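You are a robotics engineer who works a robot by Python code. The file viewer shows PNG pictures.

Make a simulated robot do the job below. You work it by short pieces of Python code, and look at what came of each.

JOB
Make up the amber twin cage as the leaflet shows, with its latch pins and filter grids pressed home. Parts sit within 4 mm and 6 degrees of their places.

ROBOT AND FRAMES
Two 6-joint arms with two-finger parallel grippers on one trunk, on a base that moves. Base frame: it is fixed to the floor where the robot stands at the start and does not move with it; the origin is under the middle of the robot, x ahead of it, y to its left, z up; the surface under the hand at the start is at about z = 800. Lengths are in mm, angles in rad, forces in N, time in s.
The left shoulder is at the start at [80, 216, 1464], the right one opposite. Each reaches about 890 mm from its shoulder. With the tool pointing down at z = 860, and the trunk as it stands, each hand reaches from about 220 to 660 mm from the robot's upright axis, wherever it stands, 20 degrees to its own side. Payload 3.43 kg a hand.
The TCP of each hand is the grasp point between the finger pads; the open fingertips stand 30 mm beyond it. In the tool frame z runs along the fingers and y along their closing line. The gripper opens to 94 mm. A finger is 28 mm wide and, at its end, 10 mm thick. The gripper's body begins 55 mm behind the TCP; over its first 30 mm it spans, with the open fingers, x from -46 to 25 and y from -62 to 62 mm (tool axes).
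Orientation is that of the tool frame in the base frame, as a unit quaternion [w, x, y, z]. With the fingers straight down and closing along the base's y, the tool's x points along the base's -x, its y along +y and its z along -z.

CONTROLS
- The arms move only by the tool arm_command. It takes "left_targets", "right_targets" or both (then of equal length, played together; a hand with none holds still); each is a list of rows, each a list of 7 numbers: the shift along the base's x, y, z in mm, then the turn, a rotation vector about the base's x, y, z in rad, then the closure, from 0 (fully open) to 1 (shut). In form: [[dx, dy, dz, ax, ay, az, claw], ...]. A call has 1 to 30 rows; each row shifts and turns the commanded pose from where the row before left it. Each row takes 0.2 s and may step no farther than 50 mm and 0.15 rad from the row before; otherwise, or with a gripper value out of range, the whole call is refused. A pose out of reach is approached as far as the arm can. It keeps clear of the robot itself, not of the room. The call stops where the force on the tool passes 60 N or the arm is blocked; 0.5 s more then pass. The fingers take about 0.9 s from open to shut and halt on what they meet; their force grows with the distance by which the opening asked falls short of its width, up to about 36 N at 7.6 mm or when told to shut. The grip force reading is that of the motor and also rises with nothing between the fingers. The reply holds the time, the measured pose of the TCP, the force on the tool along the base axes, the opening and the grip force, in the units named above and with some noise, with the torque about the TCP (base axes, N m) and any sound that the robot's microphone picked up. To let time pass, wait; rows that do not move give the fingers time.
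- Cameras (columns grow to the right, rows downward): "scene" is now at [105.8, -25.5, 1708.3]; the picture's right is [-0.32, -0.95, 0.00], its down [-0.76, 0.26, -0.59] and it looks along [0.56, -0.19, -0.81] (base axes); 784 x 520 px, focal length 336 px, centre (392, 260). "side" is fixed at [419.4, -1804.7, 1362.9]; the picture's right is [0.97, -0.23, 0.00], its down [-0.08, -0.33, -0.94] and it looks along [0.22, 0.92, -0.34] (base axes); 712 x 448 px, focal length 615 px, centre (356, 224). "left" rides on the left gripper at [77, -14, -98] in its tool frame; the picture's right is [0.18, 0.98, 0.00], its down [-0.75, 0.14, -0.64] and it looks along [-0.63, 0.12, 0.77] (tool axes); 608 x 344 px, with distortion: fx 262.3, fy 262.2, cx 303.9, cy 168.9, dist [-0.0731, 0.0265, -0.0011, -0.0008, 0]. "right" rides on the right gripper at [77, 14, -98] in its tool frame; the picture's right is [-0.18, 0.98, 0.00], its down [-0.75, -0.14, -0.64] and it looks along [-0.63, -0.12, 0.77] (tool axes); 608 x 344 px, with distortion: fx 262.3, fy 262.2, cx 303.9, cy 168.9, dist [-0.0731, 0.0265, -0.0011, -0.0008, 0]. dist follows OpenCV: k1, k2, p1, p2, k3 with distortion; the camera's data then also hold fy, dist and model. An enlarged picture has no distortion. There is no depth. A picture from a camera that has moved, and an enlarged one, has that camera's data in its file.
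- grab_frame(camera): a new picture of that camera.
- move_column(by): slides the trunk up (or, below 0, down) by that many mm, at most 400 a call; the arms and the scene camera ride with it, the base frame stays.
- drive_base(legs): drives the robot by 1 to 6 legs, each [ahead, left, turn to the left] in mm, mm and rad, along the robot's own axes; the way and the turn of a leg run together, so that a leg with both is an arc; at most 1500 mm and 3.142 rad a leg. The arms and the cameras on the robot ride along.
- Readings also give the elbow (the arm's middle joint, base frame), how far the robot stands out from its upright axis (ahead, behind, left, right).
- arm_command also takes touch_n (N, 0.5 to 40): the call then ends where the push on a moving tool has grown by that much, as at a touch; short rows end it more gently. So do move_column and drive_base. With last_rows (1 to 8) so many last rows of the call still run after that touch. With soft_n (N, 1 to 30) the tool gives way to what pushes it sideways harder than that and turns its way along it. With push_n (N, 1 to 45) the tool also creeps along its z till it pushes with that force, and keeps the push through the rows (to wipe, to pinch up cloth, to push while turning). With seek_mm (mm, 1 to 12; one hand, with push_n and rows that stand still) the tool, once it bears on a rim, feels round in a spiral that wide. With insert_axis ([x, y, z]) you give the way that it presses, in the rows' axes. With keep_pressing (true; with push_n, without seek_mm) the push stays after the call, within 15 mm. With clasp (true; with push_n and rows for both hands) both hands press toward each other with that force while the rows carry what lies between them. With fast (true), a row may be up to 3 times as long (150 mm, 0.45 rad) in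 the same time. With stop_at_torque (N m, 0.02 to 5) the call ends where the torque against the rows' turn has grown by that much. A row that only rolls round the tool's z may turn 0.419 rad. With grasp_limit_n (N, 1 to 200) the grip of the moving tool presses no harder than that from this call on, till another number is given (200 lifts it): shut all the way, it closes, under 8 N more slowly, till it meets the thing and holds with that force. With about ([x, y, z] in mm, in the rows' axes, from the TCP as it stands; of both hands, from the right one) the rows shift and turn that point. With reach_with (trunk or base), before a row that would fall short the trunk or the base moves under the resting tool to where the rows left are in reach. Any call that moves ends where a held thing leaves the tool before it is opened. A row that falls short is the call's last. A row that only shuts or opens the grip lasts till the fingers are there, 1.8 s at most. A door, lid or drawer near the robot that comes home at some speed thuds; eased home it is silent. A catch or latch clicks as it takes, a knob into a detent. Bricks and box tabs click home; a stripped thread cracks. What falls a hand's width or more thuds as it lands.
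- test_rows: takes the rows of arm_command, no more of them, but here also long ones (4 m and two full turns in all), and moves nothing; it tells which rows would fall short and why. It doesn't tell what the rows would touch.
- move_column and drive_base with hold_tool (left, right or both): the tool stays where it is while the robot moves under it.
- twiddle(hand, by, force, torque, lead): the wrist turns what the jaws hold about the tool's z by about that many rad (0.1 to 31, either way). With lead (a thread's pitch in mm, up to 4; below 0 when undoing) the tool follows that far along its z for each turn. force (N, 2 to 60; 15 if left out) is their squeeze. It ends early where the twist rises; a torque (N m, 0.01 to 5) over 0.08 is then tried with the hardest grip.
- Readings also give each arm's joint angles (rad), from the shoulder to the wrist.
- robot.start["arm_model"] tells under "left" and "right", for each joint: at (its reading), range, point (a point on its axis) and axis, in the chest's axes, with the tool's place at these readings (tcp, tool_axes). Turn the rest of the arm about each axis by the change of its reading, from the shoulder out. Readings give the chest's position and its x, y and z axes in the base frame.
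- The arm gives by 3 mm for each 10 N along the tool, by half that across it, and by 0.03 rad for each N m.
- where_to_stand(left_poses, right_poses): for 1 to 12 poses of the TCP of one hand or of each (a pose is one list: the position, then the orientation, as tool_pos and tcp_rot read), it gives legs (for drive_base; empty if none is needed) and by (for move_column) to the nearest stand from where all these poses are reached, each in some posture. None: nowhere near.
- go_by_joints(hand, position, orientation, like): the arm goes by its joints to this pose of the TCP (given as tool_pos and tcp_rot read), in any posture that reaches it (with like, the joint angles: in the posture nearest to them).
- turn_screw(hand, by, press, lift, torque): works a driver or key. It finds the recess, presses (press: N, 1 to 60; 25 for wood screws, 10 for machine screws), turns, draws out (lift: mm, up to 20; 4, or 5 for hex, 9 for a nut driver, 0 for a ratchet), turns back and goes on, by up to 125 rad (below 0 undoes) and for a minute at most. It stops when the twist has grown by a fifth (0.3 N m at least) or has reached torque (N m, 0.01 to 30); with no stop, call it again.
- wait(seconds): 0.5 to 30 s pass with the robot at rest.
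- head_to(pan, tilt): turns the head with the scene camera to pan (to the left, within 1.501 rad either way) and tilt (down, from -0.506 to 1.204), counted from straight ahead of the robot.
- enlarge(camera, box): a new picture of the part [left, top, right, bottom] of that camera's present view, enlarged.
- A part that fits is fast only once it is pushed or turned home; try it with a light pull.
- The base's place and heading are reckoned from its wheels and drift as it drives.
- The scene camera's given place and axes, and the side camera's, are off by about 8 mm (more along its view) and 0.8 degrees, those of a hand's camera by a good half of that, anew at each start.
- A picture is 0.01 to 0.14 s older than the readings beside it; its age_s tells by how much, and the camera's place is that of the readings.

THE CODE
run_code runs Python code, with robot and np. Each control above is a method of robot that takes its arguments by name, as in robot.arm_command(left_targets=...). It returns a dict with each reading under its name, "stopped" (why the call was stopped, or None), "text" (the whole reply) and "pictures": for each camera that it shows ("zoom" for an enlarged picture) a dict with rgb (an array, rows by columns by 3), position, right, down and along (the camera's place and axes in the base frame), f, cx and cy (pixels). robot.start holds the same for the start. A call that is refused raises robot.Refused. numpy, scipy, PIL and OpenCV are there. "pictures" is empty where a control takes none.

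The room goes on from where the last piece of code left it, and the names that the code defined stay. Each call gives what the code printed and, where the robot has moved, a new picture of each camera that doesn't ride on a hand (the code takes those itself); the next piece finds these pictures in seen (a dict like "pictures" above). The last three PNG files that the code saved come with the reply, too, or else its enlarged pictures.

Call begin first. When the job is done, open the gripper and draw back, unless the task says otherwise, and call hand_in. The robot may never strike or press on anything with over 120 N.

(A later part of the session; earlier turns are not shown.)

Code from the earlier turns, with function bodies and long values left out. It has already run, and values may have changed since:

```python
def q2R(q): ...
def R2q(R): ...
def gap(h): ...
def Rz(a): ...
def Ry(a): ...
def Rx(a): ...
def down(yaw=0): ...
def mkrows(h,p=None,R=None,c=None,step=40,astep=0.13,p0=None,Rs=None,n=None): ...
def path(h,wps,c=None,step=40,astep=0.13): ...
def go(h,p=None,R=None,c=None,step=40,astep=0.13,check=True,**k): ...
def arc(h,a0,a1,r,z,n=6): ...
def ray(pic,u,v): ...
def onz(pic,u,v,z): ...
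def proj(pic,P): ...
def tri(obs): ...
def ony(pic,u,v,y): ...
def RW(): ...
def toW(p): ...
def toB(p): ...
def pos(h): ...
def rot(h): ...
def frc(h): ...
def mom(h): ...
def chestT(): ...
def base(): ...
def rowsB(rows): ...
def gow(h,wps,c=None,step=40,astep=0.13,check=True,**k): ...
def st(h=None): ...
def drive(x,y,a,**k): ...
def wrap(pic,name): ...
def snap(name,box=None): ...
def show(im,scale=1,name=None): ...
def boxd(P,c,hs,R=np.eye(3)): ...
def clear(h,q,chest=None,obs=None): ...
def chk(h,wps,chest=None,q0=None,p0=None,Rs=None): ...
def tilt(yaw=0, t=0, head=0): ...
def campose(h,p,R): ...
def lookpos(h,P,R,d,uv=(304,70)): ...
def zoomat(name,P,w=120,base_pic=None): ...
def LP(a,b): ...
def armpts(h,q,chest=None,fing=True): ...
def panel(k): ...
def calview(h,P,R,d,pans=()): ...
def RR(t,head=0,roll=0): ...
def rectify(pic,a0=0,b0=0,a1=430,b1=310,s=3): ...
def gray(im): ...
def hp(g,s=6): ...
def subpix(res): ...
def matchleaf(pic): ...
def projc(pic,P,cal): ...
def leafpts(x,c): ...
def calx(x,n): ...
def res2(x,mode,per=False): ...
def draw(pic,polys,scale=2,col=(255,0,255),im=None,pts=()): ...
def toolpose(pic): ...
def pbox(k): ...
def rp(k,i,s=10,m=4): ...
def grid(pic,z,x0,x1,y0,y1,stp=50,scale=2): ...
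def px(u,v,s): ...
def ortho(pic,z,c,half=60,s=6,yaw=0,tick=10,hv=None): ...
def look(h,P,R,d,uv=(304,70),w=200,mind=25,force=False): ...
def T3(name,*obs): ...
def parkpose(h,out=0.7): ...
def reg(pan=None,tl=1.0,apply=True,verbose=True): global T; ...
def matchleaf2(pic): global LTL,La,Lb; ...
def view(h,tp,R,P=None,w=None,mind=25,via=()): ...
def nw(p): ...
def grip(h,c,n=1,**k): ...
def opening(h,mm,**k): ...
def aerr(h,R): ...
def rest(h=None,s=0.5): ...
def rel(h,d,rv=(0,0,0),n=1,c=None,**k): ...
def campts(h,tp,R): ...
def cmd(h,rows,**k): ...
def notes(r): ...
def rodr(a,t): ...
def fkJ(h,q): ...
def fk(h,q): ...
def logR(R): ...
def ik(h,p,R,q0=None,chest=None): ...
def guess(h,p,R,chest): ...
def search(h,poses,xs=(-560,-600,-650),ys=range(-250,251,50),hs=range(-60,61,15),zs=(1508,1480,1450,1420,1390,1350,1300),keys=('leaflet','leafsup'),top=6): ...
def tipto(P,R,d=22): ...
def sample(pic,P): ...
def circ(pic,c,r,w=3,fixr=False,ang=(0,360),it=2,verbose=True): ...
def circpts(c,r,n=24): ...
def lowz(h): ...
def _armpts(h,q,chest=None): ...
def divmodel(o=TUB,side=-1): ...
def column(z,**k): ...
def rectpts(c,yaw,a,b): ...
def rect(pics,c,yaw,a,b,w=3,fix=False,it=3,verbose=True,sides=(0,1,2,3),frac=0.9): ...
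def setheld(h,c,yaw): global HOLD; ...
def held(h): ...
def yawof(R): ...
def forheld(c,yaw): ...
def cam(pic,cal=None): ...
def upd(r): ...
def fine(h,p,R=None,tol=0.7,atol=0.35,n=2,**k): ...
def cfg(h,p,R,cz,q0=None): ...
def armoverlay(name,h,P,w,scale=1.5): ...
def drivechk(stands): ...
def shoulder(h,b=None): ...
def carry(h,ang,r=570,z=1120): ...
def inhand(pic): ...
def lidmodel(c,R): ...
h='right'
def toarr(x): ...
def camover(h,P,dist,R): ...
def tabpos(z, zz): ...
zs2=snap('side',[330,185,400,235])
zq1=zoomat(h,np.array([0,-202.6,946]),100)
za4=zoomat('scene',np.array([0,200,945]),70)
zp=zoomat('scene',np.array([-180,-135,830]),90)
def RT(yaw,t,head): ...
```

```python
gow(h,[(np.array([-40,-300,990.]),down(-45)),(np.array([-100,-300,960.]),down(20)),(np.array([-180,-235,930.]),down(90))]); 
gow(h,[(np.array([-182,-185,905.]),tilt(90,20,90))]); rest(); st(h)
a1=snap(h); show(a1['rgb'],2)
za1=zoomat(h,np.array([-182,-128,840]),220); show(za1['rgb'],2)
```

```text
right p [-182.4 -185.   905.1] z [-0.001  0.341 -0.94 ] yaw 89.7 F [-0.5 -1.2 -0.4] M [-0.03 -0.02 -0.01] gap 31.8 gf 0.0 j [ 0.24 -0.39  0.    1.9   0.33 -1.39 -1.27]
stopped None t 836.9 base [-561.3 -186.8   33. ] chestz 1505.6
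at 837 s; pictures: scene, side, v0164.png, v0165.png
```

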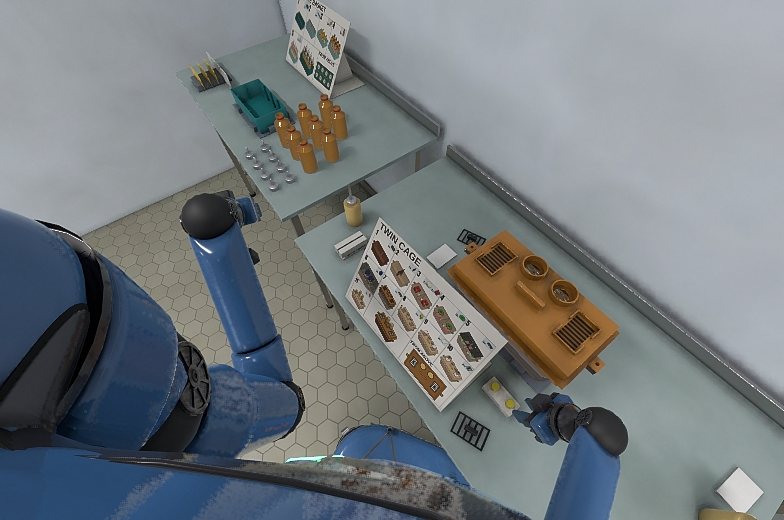

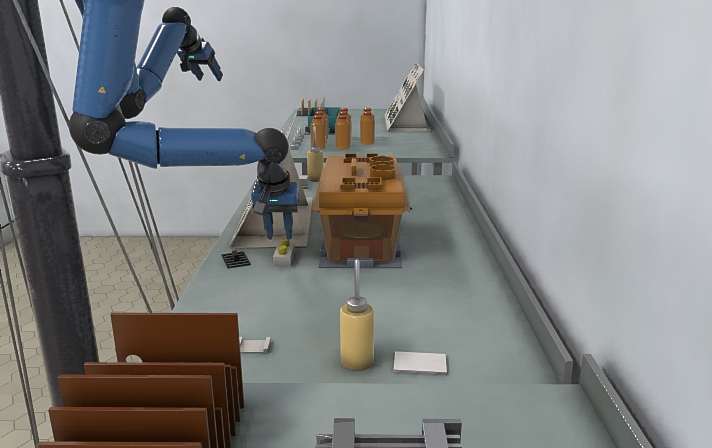

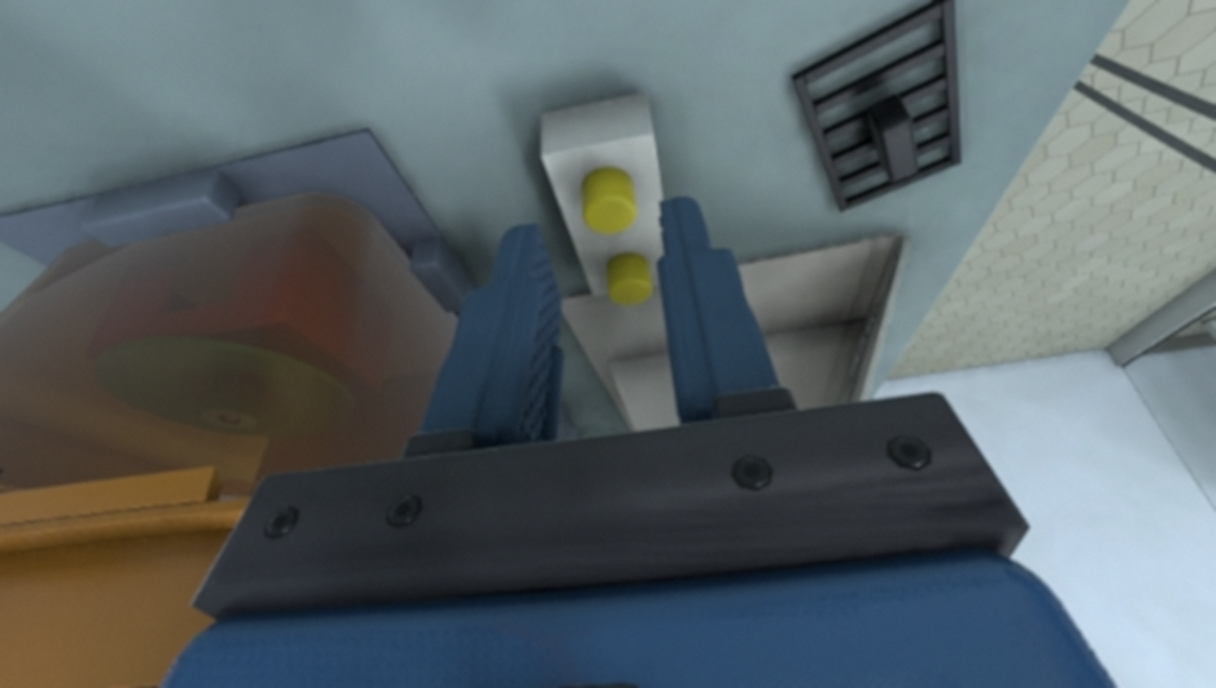

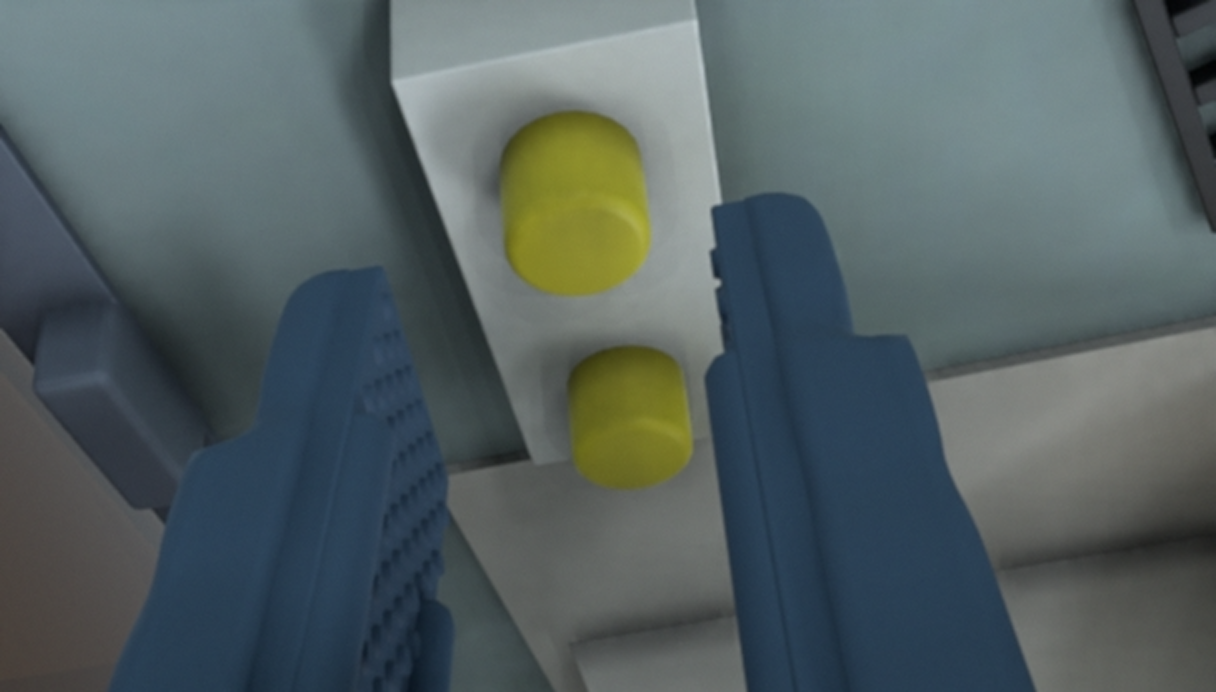

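```python
gow(h,[(np.array([-182,-150.5,905.]),down(90))]); rest(); st(h)
za2=zoomat(h,np.array([-182,-135,840]),220); show(za2['rgb'],2)
zs3=snap('side',[255,225,315,275]); show(zs3['rgb'])
```

```text
right p [-181.2 -149.4  904.5] z [-0.004  0.008 -1.   ] yaw 90.0 F [-0.3  0.8  0.2] M [-0.01 -0.02  0.  ] gap 31.8 gf 0.1 j [-0.14 -0.25  0.    1.82  0.01 -1.57 -0.86]
stopped None t 838.4 base [-561.3 -186.8   33. ] chestz 1505.6
at 838 s; pictures: scene, side, v0166.png, v0167.png
```

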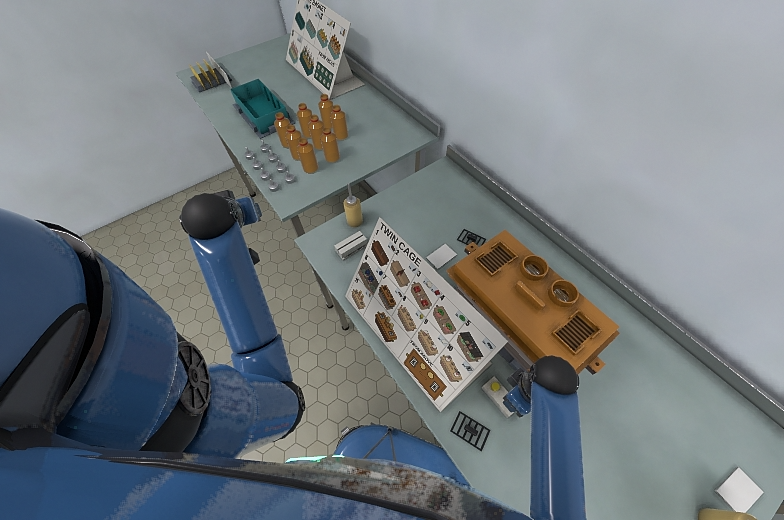

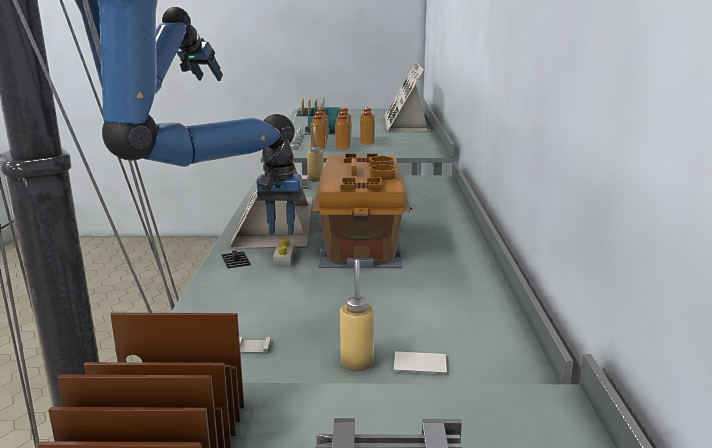

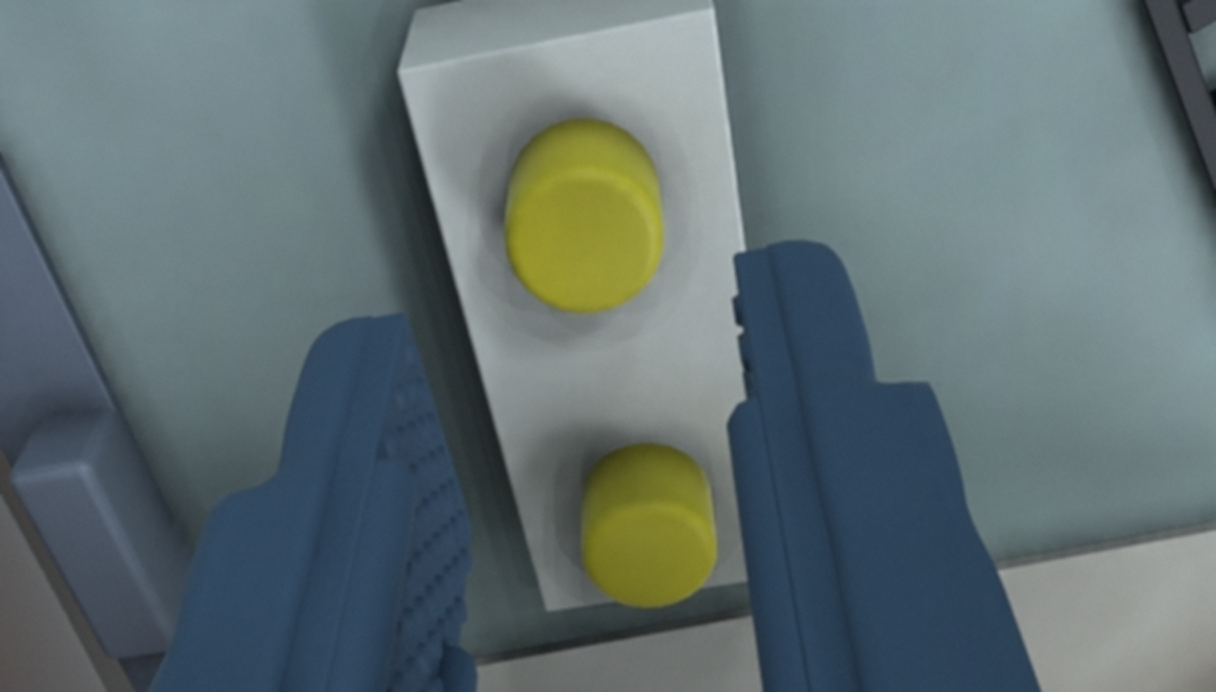

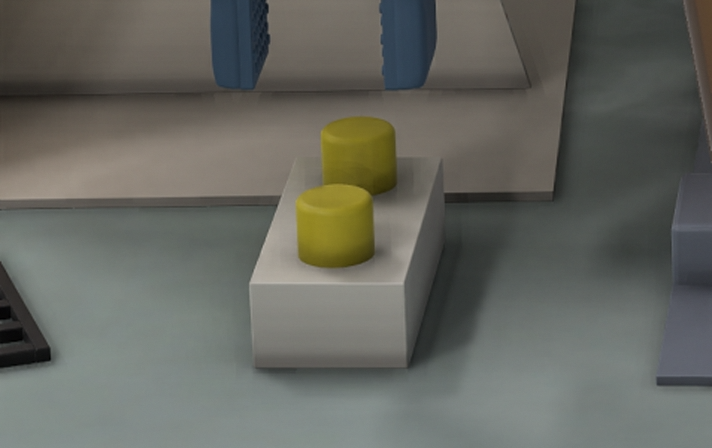

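```python
T3('blk c1',(za1,393,80,2),(za2,400,70,2))
T3('blk c2',(za1,695,20,2),(za2,714,9,2))
T3('blk c3',(za1,535,464,2),(za2,547,611,2))
T3('B top',(za1,577,246,2),(za2,584,240,2))
T3('A top',(za1,632,454,2),(za2,650,556,2))
print(onz(za2,*px(416,10,2),800))
show(ortho(za2,838,[-182,-128],half=45,s=10,tick=5))
```

```text
blk c1 [-162.2 -170.6  824.5] [0.26, 0.26]
blk c2 [-201.4 -170.6  824.4] [0.08, 0.08]
blk c3 [-161.9  -80.3  823.6] [0.28, 0.28]
B top [-181.8 -151.3  839.9] [0.16, 0.16]
A top [-181.7 -100.1  838.6] [0.09, 0.09]
[-161.54720602 -170.35469639  800.        ]
at 838 s; pictures: v0168.png
```

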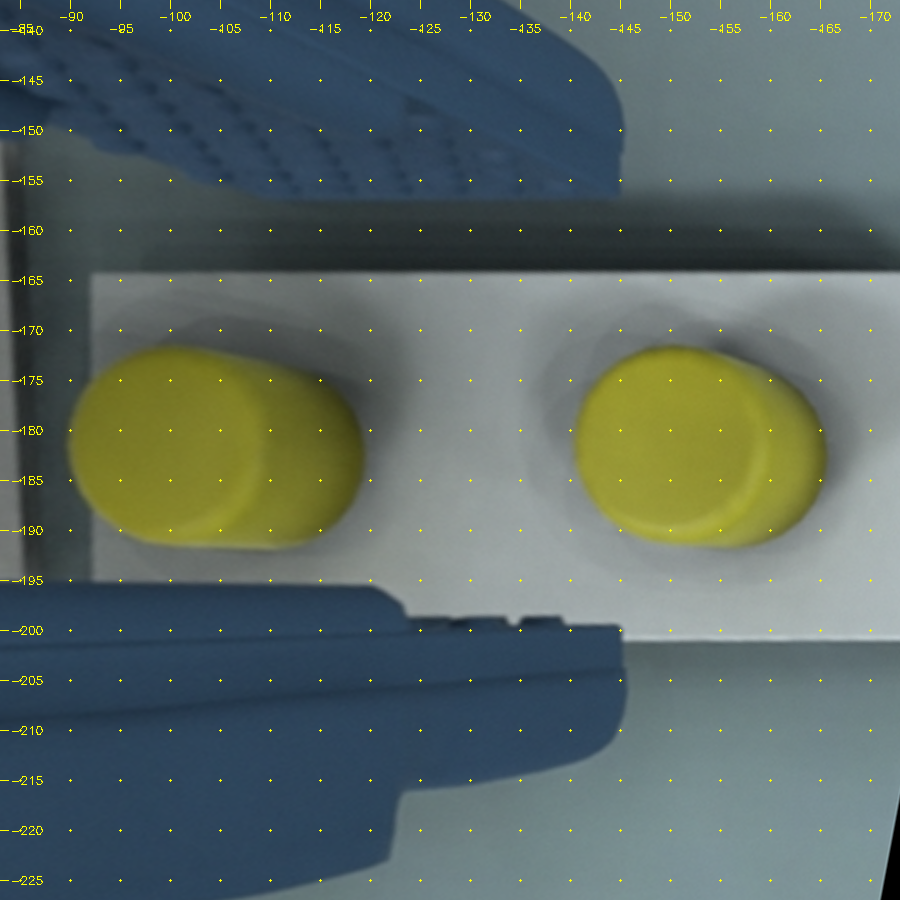

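```python
RA=tilt(90,22,90)
PA=np.array([-181.7,-100.4,840.])
tipc=np.array([-181.7,-96.4,830.8]); tpA=tipc-30*RA[:,2]
print(tpA, chk(h,[(tpA+[0,-15,35],RA),(tpA,RA)]), chk(h,[(tpA+[0,-15,35],RA),(tpA+[0,0,30],RA)]))
gow(h,[(tpA+[0,-30,35],RA),(tpA+[0,-5,22],RA)]); rest(); st(h)
za3=zoomat(h,PA,200); show(za3['rgb'],1.5)
circ(za3,PA-[0,0,1.2],9.8,w=1.5,ang=(0,180))
show(ortho(za3,838.8,[-182,-100],half=25,s=14,tick=5))
```

```text
[-181.7        -107.6381978   858.61551564] (0.0, {'leaflet': 26, 'leafsup': 46, 'table': 28, 'tub': 17, 'top': 11}, array([-0.04, -0.27,  0.  ,  1.65,  0.34, -1.17, -1.06])) (0.0, {'leaflet': 24, 'leafsup': 46, 'table': 58, 'tub': 17, 'top': 11}, array([-0.04, -0.29,  0.  ,  1.76,  0.33, -1.25, -1.02]))
right p [-182.2 -114.4  881. ] z [ 0.006  0.373 -0.928] yaw 90.1 F [0.6 0.  0.3] M [ 0.02  0.03 -0.02] gap 31.8 gf 0.2 j [-0.03 -0.3   0.    1.74  0.33 -1.23 -1.05]
stopped None t 840.2 base [-561.3 -186.8   33. ] chestz 1505.8
circ [-181.65 -100.11  838.8 ] r 9.53 inl 71
at 840 s; pictures: scene, side, v0169.png, v0170.png
```

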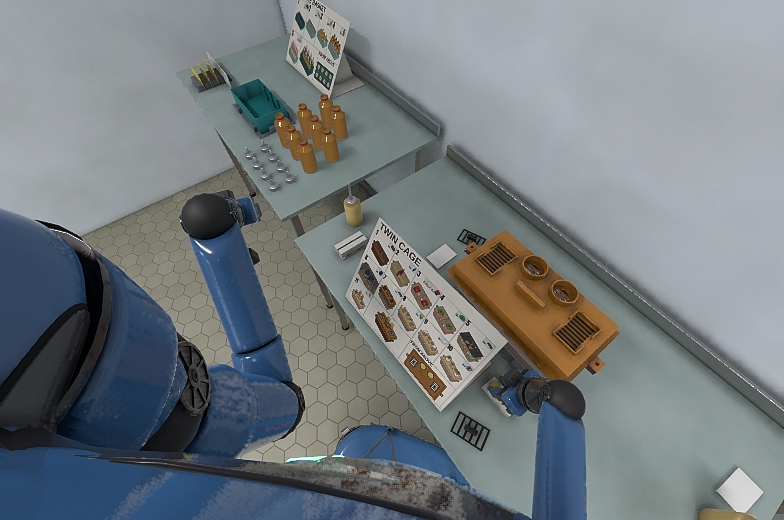

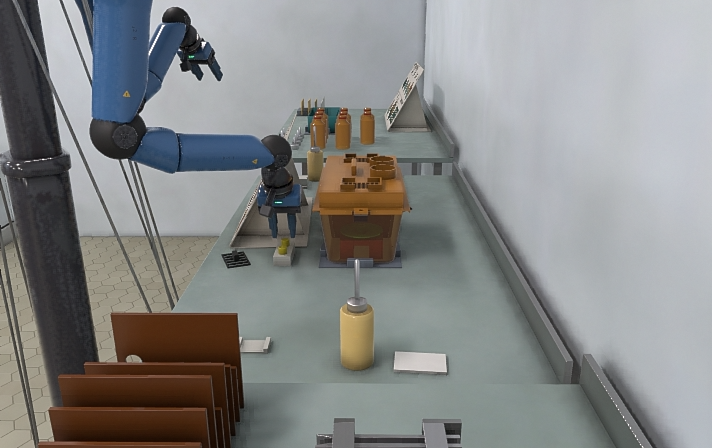

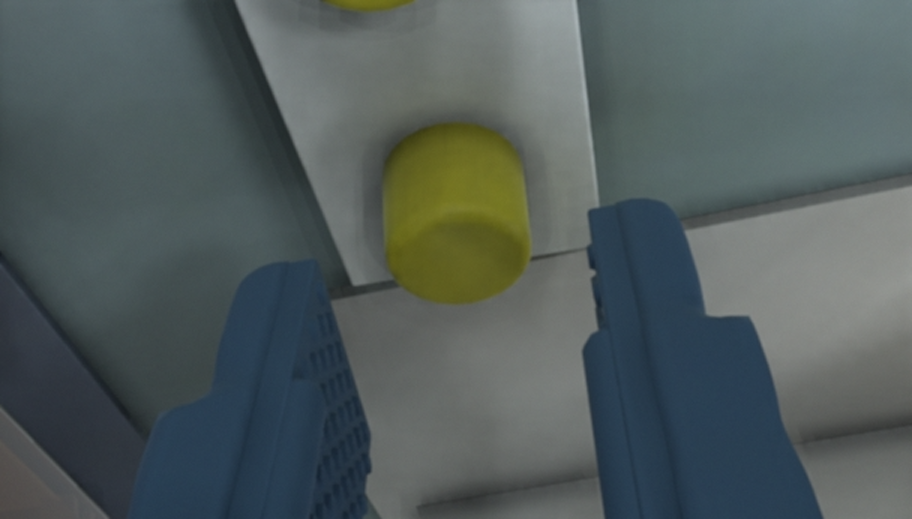

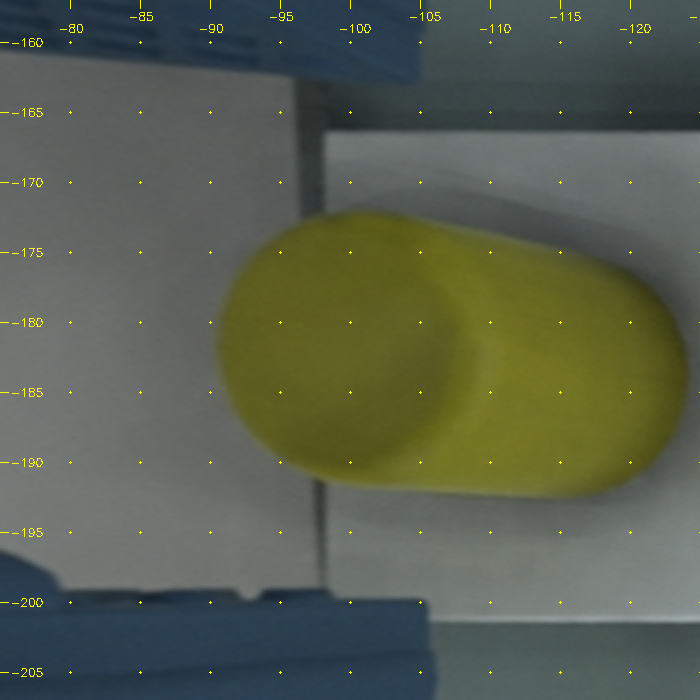

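```python
go(h,tpA+[0.2,0,0],RA,touch_n=4); rest(); st(h)
grip(h,1,grasp_limit_n=200); rest(); st(h)
setheld(h,np.array([-181.65,-100.2,824.]),0)
zb0=zoomat(h,PA-[0,0,10],160)
r=rel(h,[0,0,10],n=2,touch_n=8); rest(); st(h)
r=rel(h,[0,0,25],n=2,touch_n=8); rest(); st(h)
zs3=snap('side',[255,215,315,265]); show(zs3['rgb'])
zb1=zoomat(h,held(h)[0],160); show(zb1['rgb'],1.5); show(zb0['rgb'],1.5)
```

```text
right p [-180.9 -107.   859.1] z [-0.001  0.376 -0.927] yaw 90.2 F [-0.8 -0.1  0.4] M [ 0.01 -0.01  0.01] gap 31.8 gf 0.0 j [-0.04 -0.27  0.    1.65  0.34 -1.17 -1.06]
stopped None t 842.1 base [-561.3 -186.8   33. ] chestz 1505.8
right p [-180.6 -106.7  859. ] z [-0.007  0.368 -0.93 ] yaw 90.2 F [-0.3 -0.8  0.7] M [0.04 0.02 0.03] gap 17.8 gf 36.2 j [-0.04 -0.26  0.    1.65  0.34 -1.18 -1.05]
stopped None t 843.4 base [-561.3 -186.8   33. ] chestz 1505.8
held [ 6.86  0.85 34.92]
right p [-181.6 -107.   869.3] z [-0.007  0.368 -0.93 ] yaw 90.2 F [-0.6 -0.5  0.6] M [-0.02  0.01 -0.06] gap 17.8 gf 35.6 j [-0.04 -0.27  0.    1.68  0.33 -1.21 -1.04]
stopped None t 844.8 base [-561.3 -186.8   33. ] chestz 1505.8
right p [-180.8 -107.1  893.9] z [-0.007  0.368 -0.93 ] yaw 90.2 F [-0.7 -0.3  0.8] M [-0.02 -0.    0.  ] gap 17.8 gf 35.9 j [-0.04 -0.29  0.    1.78  0.32 -1.28 -1.02]
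stopped None t 846.8 base [-561.3 -186.8   33. ] chestz 1505.8
at 847 s; pictures: scene, side, v0171.png, v0172.png, v0173.png
```

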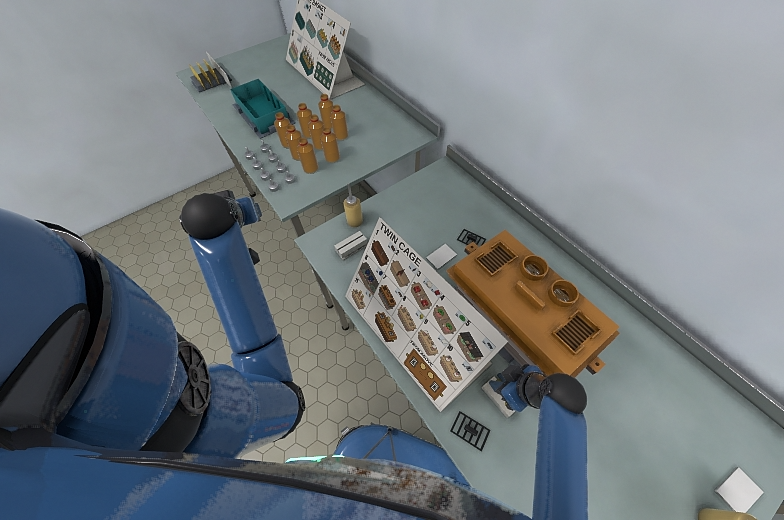

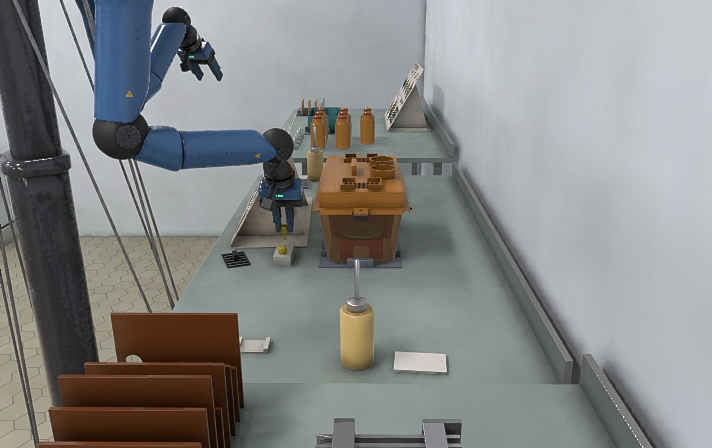

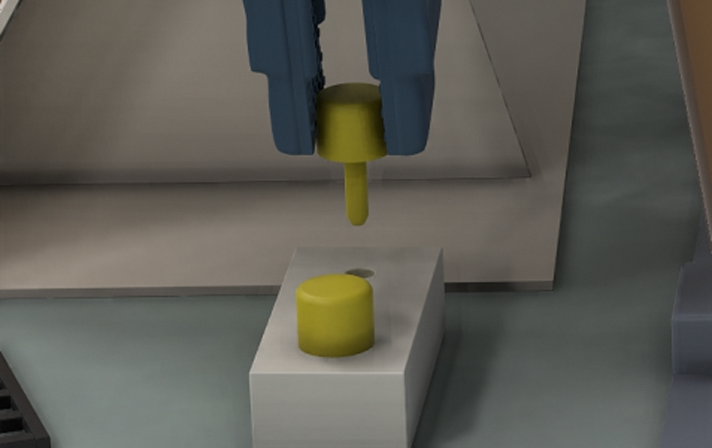

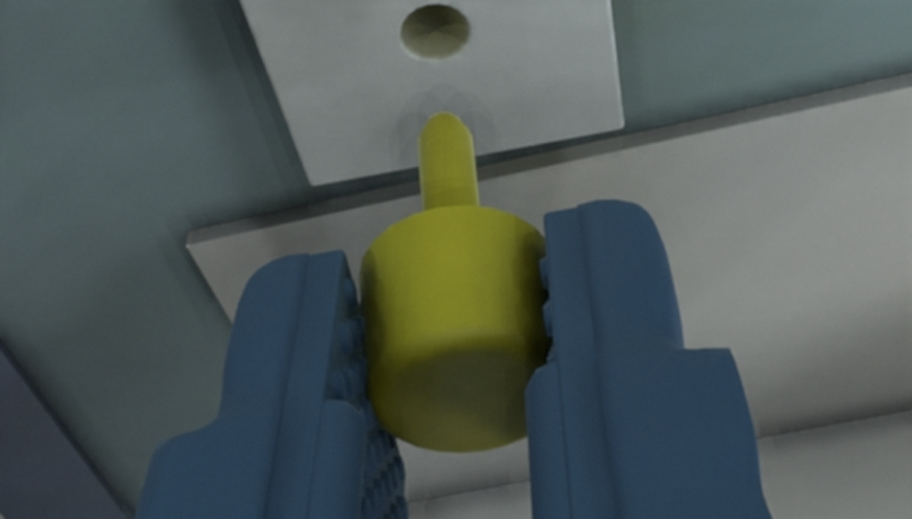

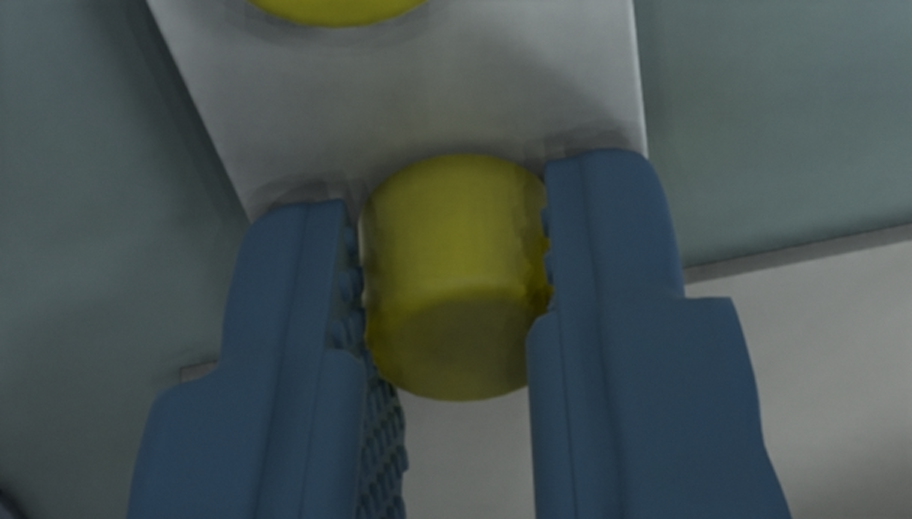

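```python
c,Rh=held(h); print(c)
for z_ in (c[2]-18,c[2]-20,c[2]-22): print(onz(zb1,*px(443,116,1.5),z_))
tp,R=forheld(np.array([1.5,-203.2,946.3+20+8]),0); print(tp)
w=[(pos(h)+[0,-60,15],R),(np.array([-150,-300,960.]),R),(np.array([-20,-290,tp[2]]),R),(tp,R)]
print(chk(h,w))
gow(h,w); rest(); st(h); print(held(h)[0])
zb2=zoomat(h,held(h)[0]-[0,0,18],160); show(zb2['rgb'],1.5)
show(ortho(zb2,946.3,[0,-202.6],half=25,s=14,tick=5))
zs2=snap('side',[335,180,390,225]); show(zs2['rgb'],1.0)
```

```text
[-181.89388024 -100.61373393  858.92867611]
[-182.26738946 -103.6615534   840.92867611]
[-182.0269237  -101.76427447  838.92867611]
[-181.78645793  -99.86699553  836.92867611]
[   2.57887064 -209.68358483 1009.28406524]
(0.0, {'leaflet': 43, 'tub': 11, 'top': -2}, array([ 0.47,  0.09,  0.  ,  1.75,  0.39, -1.8 , -1.37]))
Traceback (most recent call last):
  File "code153", line 6, in <module>
    gow(h,w); rest(); st(h); print(held(h)[0])
    ~~~^^^^^
  File "code11", line 35, in gow
    if 'fall short' in t: raise Exception(t)
                          ^^^^^^^^^^^^^^^^^^
Exception: right hand would fall short: row 4, 5, 6 (row 4: the arm would meet the robot's body; short by 23.0 mm and 0.0 rad; another posture of the arm reaches the last pose; with reach_with the robot looks for a place from which the rows are in reach)
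at 847 s; pictures: scene, side
```

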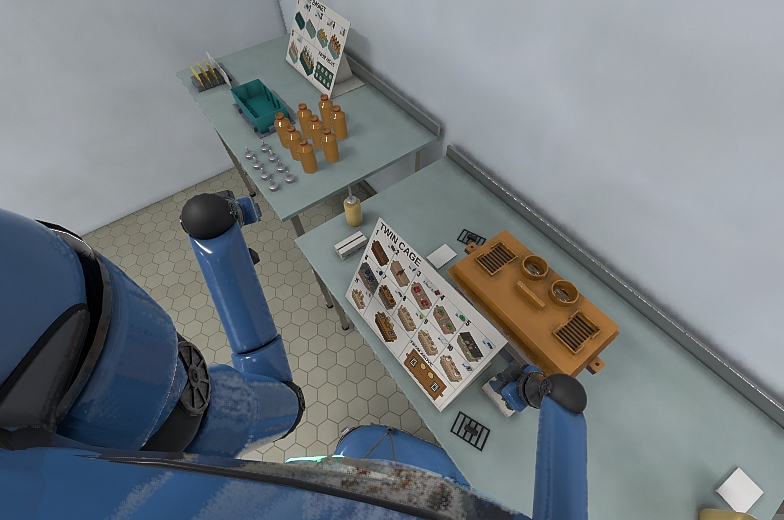

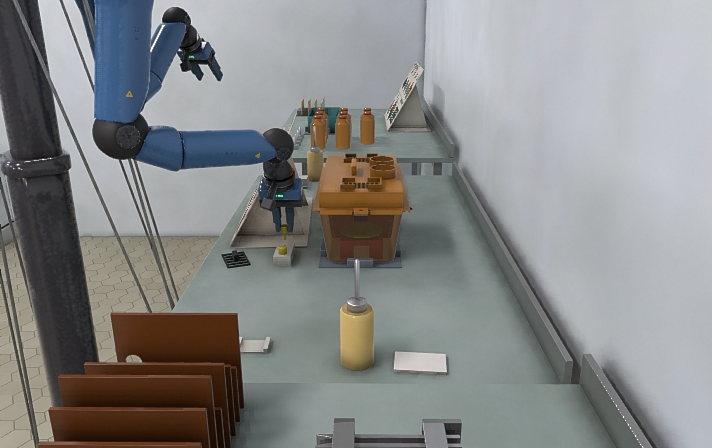

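```python
w=[(np.array([-182,-165,915.]),R),(np.array([-170,-190,1000.]),R),(np.array([-110,-225,1015.]),R),(np.array([2.6,-218,1013.]),R),(tp,R)]
print(chk(h,w))
gow(h,w); rest(); st(h); print(held(h)[0])
zb2=zoomat(h,held(h)[0]-[0,0,18],160); show(zb2['rgb'],1.5)
show(ortho(zb2,946.3,[0,-202.6],half=25,s=14,tick=5))
zs2=snap('side',[335,180,390,225]); show(zs2['rgb'],1.0)
```

```text
(0.0, {'leaflet': 43, 'tub': 13, 'top': -10}, array([ 0.47,  0.09,  0.  ,  1.75,  0.39, -1.8 , -1.37]))
right p [   2.8 -208.3 1008.7] z [-0.006  0.373 -0.928] yaw 90.1 F [ 0.7 -0.  -1. ] M [-0.02 -0.01  0.  ] gap 17.8 gf 36.1 j [ 0.47  0.09  0.    1.76  0.39 -1.8  -1.37]
stopped None t 849.9 base [-561.3 -186.7   33. ] chestz 1504.9
[   1.78238485 -201.67625582  973.76735972]
at 850 s; pictures: scene, side, v0174.png, v0175.png, v0176.png
```

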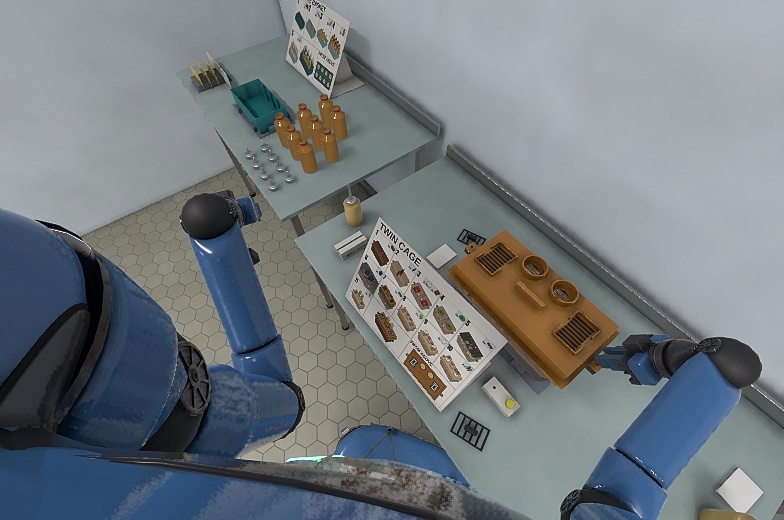

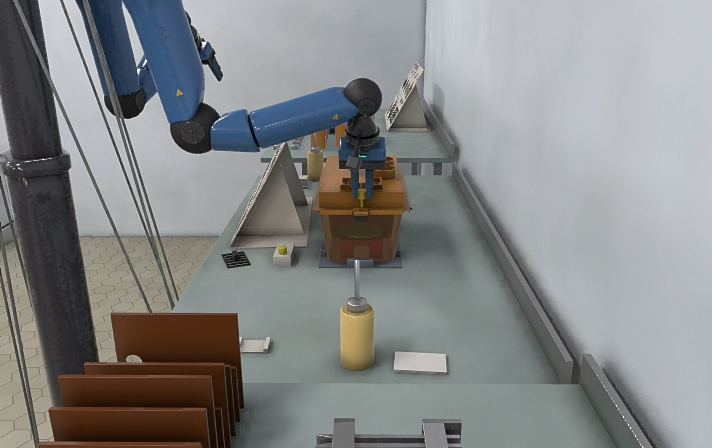

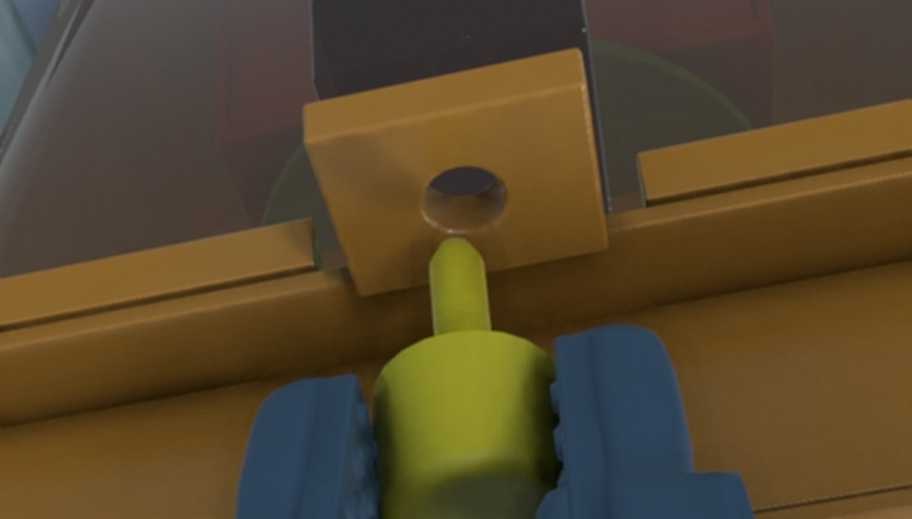

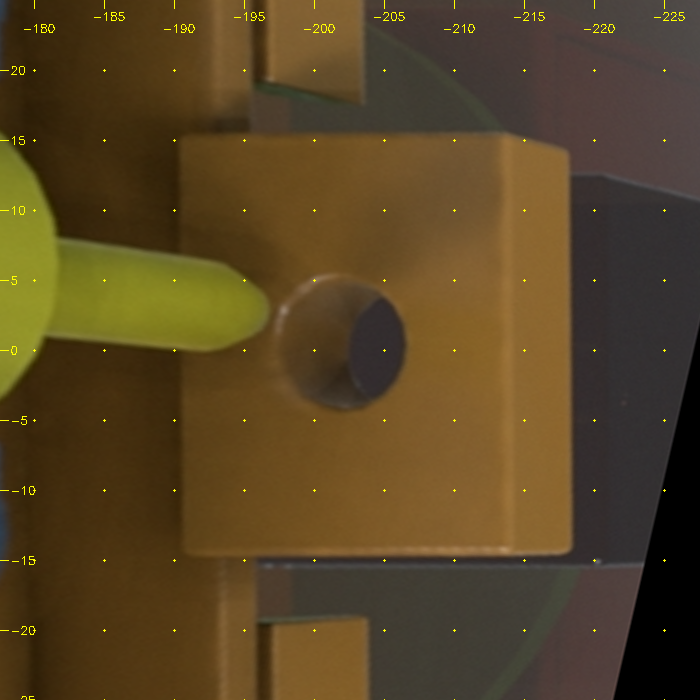

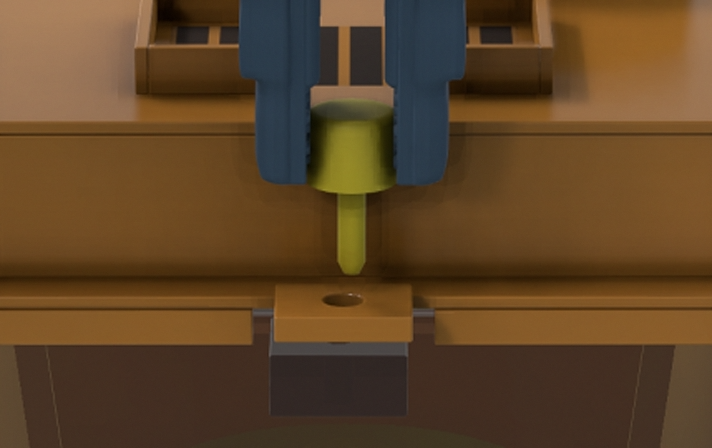

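```python
rel(h,[-2.2,0,-5.5]); rest(); st(h); print(held(h)[0])
zb2=zoomat(h,held(h)[0]-[0,0,18],160)
show(ortho(zb2,946.3,[0,-202.6],half=25,s=14,tick=5))
zs2=snap('side',[335,180,390,225]); show(zs2['rgb'],1.0)
zh=zoomat('scene',np.array([0,-203,950]),60); show(ortho(zh,946.3,[0,-202.6],half=25,s=14,tick=5))
```

```text
right p [   0.3 -208.  1002.2] z [-0.006  0.373 -0.928] yaw 90.1 F [-0.9  0.6 -0.6] M [-0.03 -0.01  0.  ] gap 17.8 gf 36.3 j [ 0.47  0.09  0.    1.75  0.39 -1.78 -1.38]
stopped None t 851.0 base [-561.3 -186.8   33. ] chestz 1504.9
[  -0.79460153 -201.34134665  967.26125087]
at 851 s; pictures: scene, side, v0177.png, v0178.png, v0179.png
```

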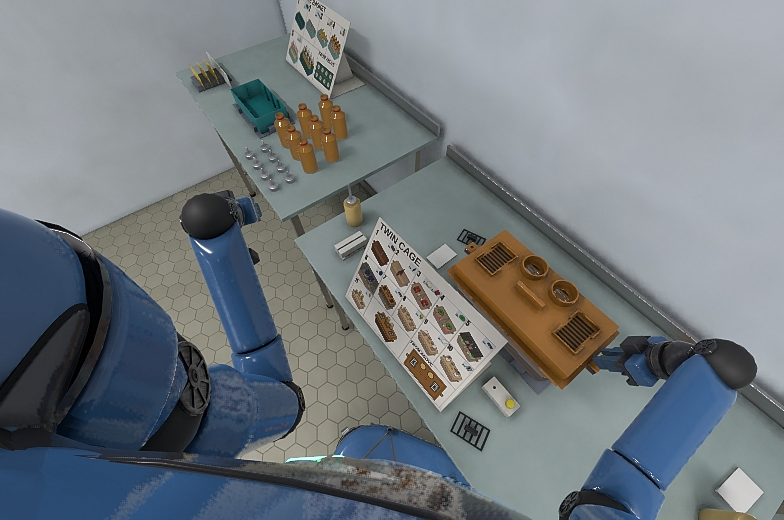

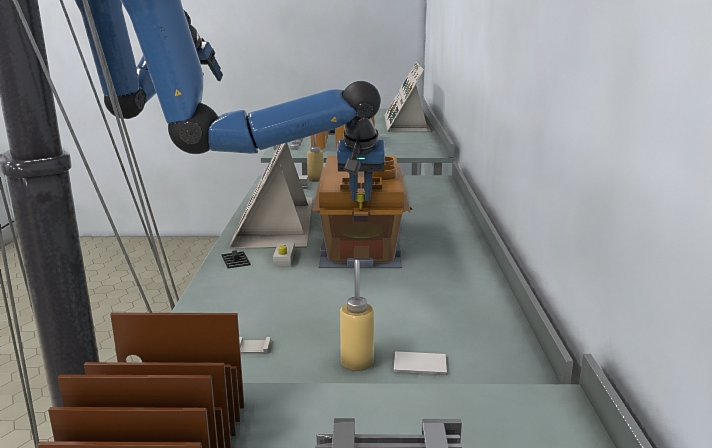

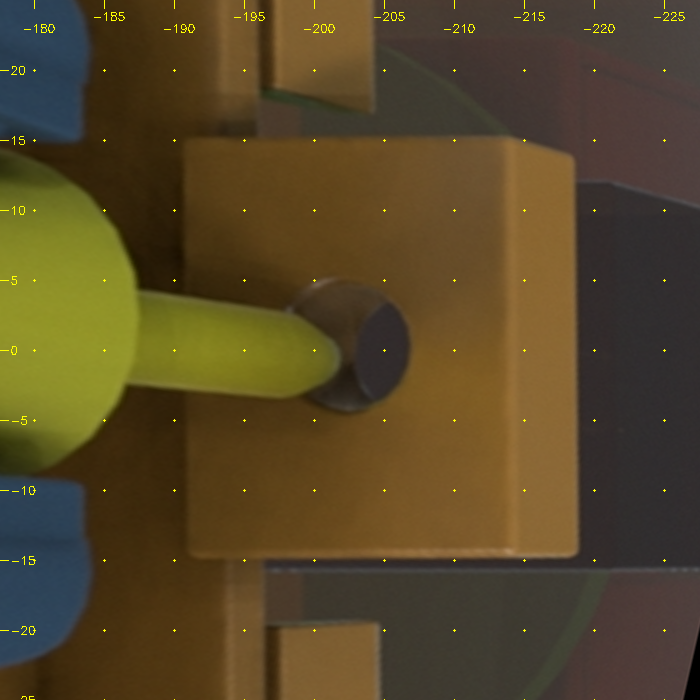

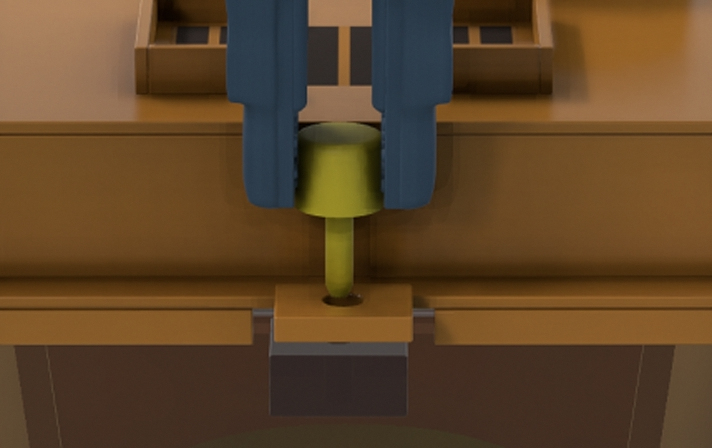

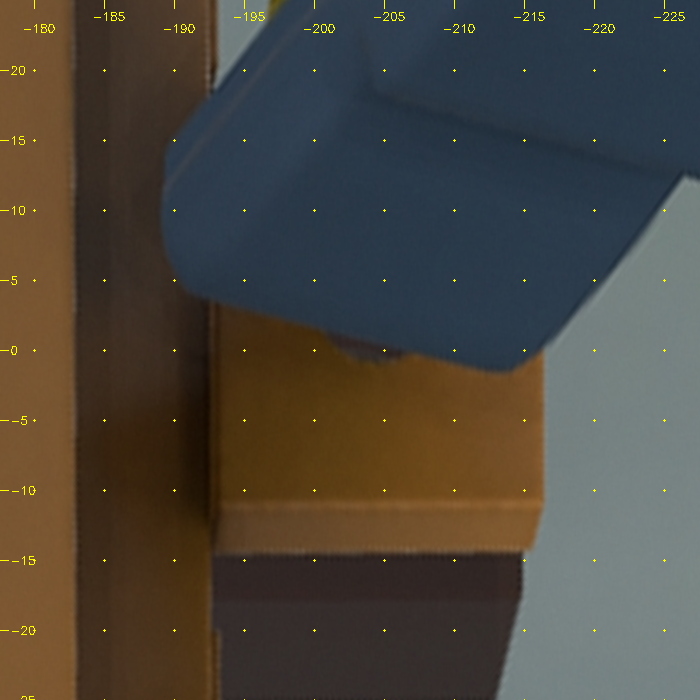

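```python
r=rel(h,[0,0,-21],n=14,touch_n=3); print(r['text'][:900]); rest(); st(h); print(held(h)[0])
zs2=snap('side',[335,180,390,225]); show(zs2['rgb'],1.0)
```

```text
>> stopped in row 8 (right hand): the force on the tool changed by as much as was asked; 
clock: 853.1
left_tool_pos: [407.4, 197.4, 1179.1]
left_tcp_rot: [0.315, -0.464, 0.807, 0.184]
left_contact_force: [0.4, -0.2, 0.5]
left_moment: [0.01, 0.01, 0.0]
left_finger_gap: 57.9
left_grasp_force: 0.0
left_joint angles: [0.696, 0.049, 0.0, 2.251, -0.003, -1.552, 0.002]
left_elbow: [203.3, -149.3, 1145.1]
right_tool_pos: [719.6, -577.7, 993.7]
right_tcp_rot: [0.147, -0.61, 0.769, 0.12]
right_contact_force: [-0.3, -0.7, -2.3]
right_moment: [-0.04, -0.01, 0.0]
right_finger_gap: 17.8
right_grasp_force: 36.6
right_joint angles: [0.473, 0.082, 0.0, 1.724, 0.386, -1.758, -1.389]
right_elbow: [388.1, -608.9, 1149.2]
right joints allow a turn about the tool's z of: [4.363, -1.571]
trunk travel left (down, up): [-836.0, 4.0]
robot x, y, heading: [178.0, -426.2, 0.344]
stands out: [504.0, 385.0, 558.0, 450.0]
chest position: [174.5, -425.1, 1504.9]
chest axes: [[0.9417, 0.3365, -0.0003], [-0.
right p [   0.  -209.4  994.1] z [-0.006  0.373 -0.928] yaw 90.1 F [-0.4 -0.5 -2.5] M [-0.05  0.06  0.02] gap 17.8 gf 35.9 j [ 0.47  0.08  0.    1.72  0.39 -1.76 -1.39]
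stopped None t 853.6 base [-561.3 -186.8   33. ] chestz 1504.9
[  -1.01632163 -202.70816023  959.15491138]
at 854 s; pictures: scene, side, v0180.png
```

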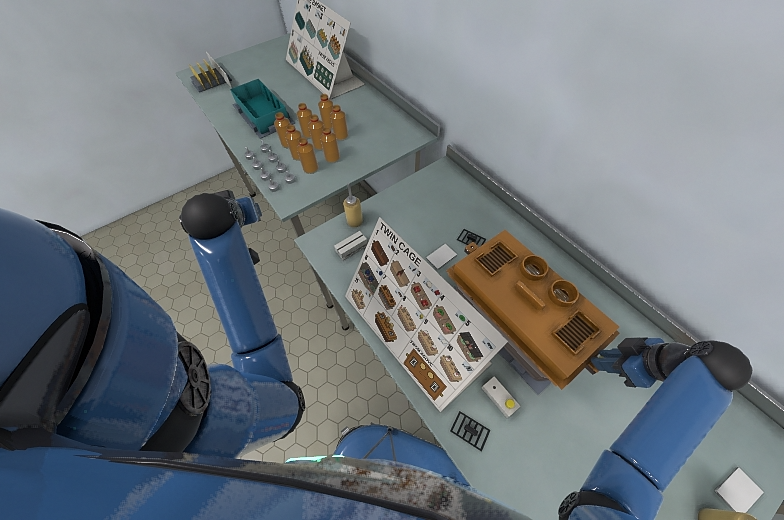

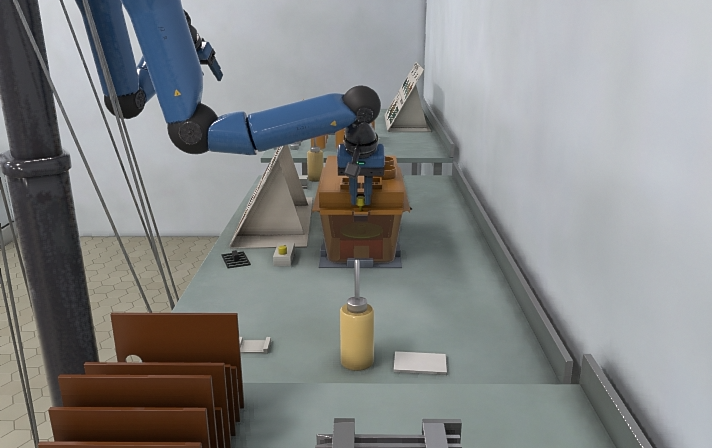

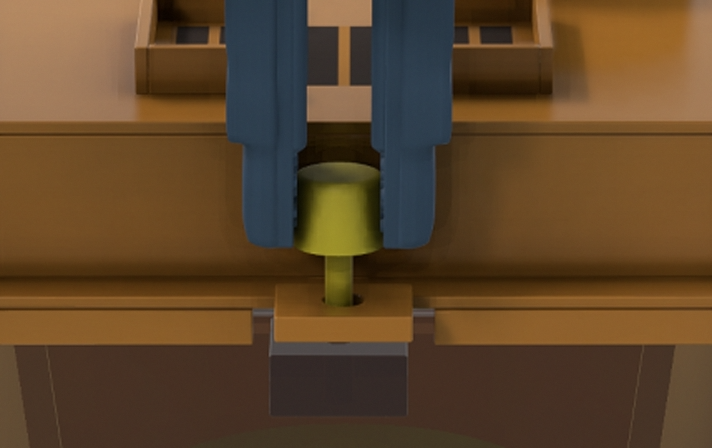

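```python
import re
def snd(r):
    return [l for l in r['text'].split('\n') if re.search('sound|heard|click|microphone|thud',l)]
for i in range(14):
    r=rel(h,[0,0,-1.5]); s1=snd(r); r2=robot.wait(seconds=0.5); rest_=None
    rest()
    print(np.round(held(h)[0],1),np.round(frc(h),1),np.round(mom(h),2),s1,snd(r2))
    if frc(h)[2]>22 or s1 or held(h)[0][2]<946.5: break
zs2=snap('side',[335,180,390,225]); show(zs2['rgb'],1.0)
```

```text
[   0.2 -203.4  958.6] [0.  0.  1.6] [-0.03  0.08  0.01] [] []
[   0.  -203.   956.7] [-0.  -0.4  2. ] [-0.01  0.03 -0.01] [] []
[  -0.8 -203.   956. ] [ 0.3 -1.   2.3] [-0.02  0.01 -0.01] [] []
[   0.2 -203.   954.6] [ 0.2 -0.5  1.7] [-0.    0.01 -0.01] [] []
[  -0.8 -202.2  953.5] [-0.2  0.8  4.6] [0.03 0.03 0.  ] [] []
[  -0.4 -202.7  951.8] [-0.7  0.   5.8] [0.07 0.01 0.  ] [] []
[  -0.5 -202.7  951.3] [0.4 0.3 8.1] [0.06 0.   0.03] [] []
[  -1.7 -203.5  951.2] [-0.3 -0.1  9.6] [ 0.06  0.04 -0.02] [] []
[   0.2 -203.   951.5] [-0.1 -0.8 11.4] [0.1  0.05 0.  ] [] []
[  -0.3 -203.1  947.6] [-0.9 -0.3  7.5] [0.02 0.03 0.01] [] []
  >> heard: snap
[  -1.2 -203.   946.3] [-1.3 -0.7  7.9] [0.05 0.05 0.03] ['heard: snap'] []
at 870 s; pictures: scene, side, v0181.png
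```

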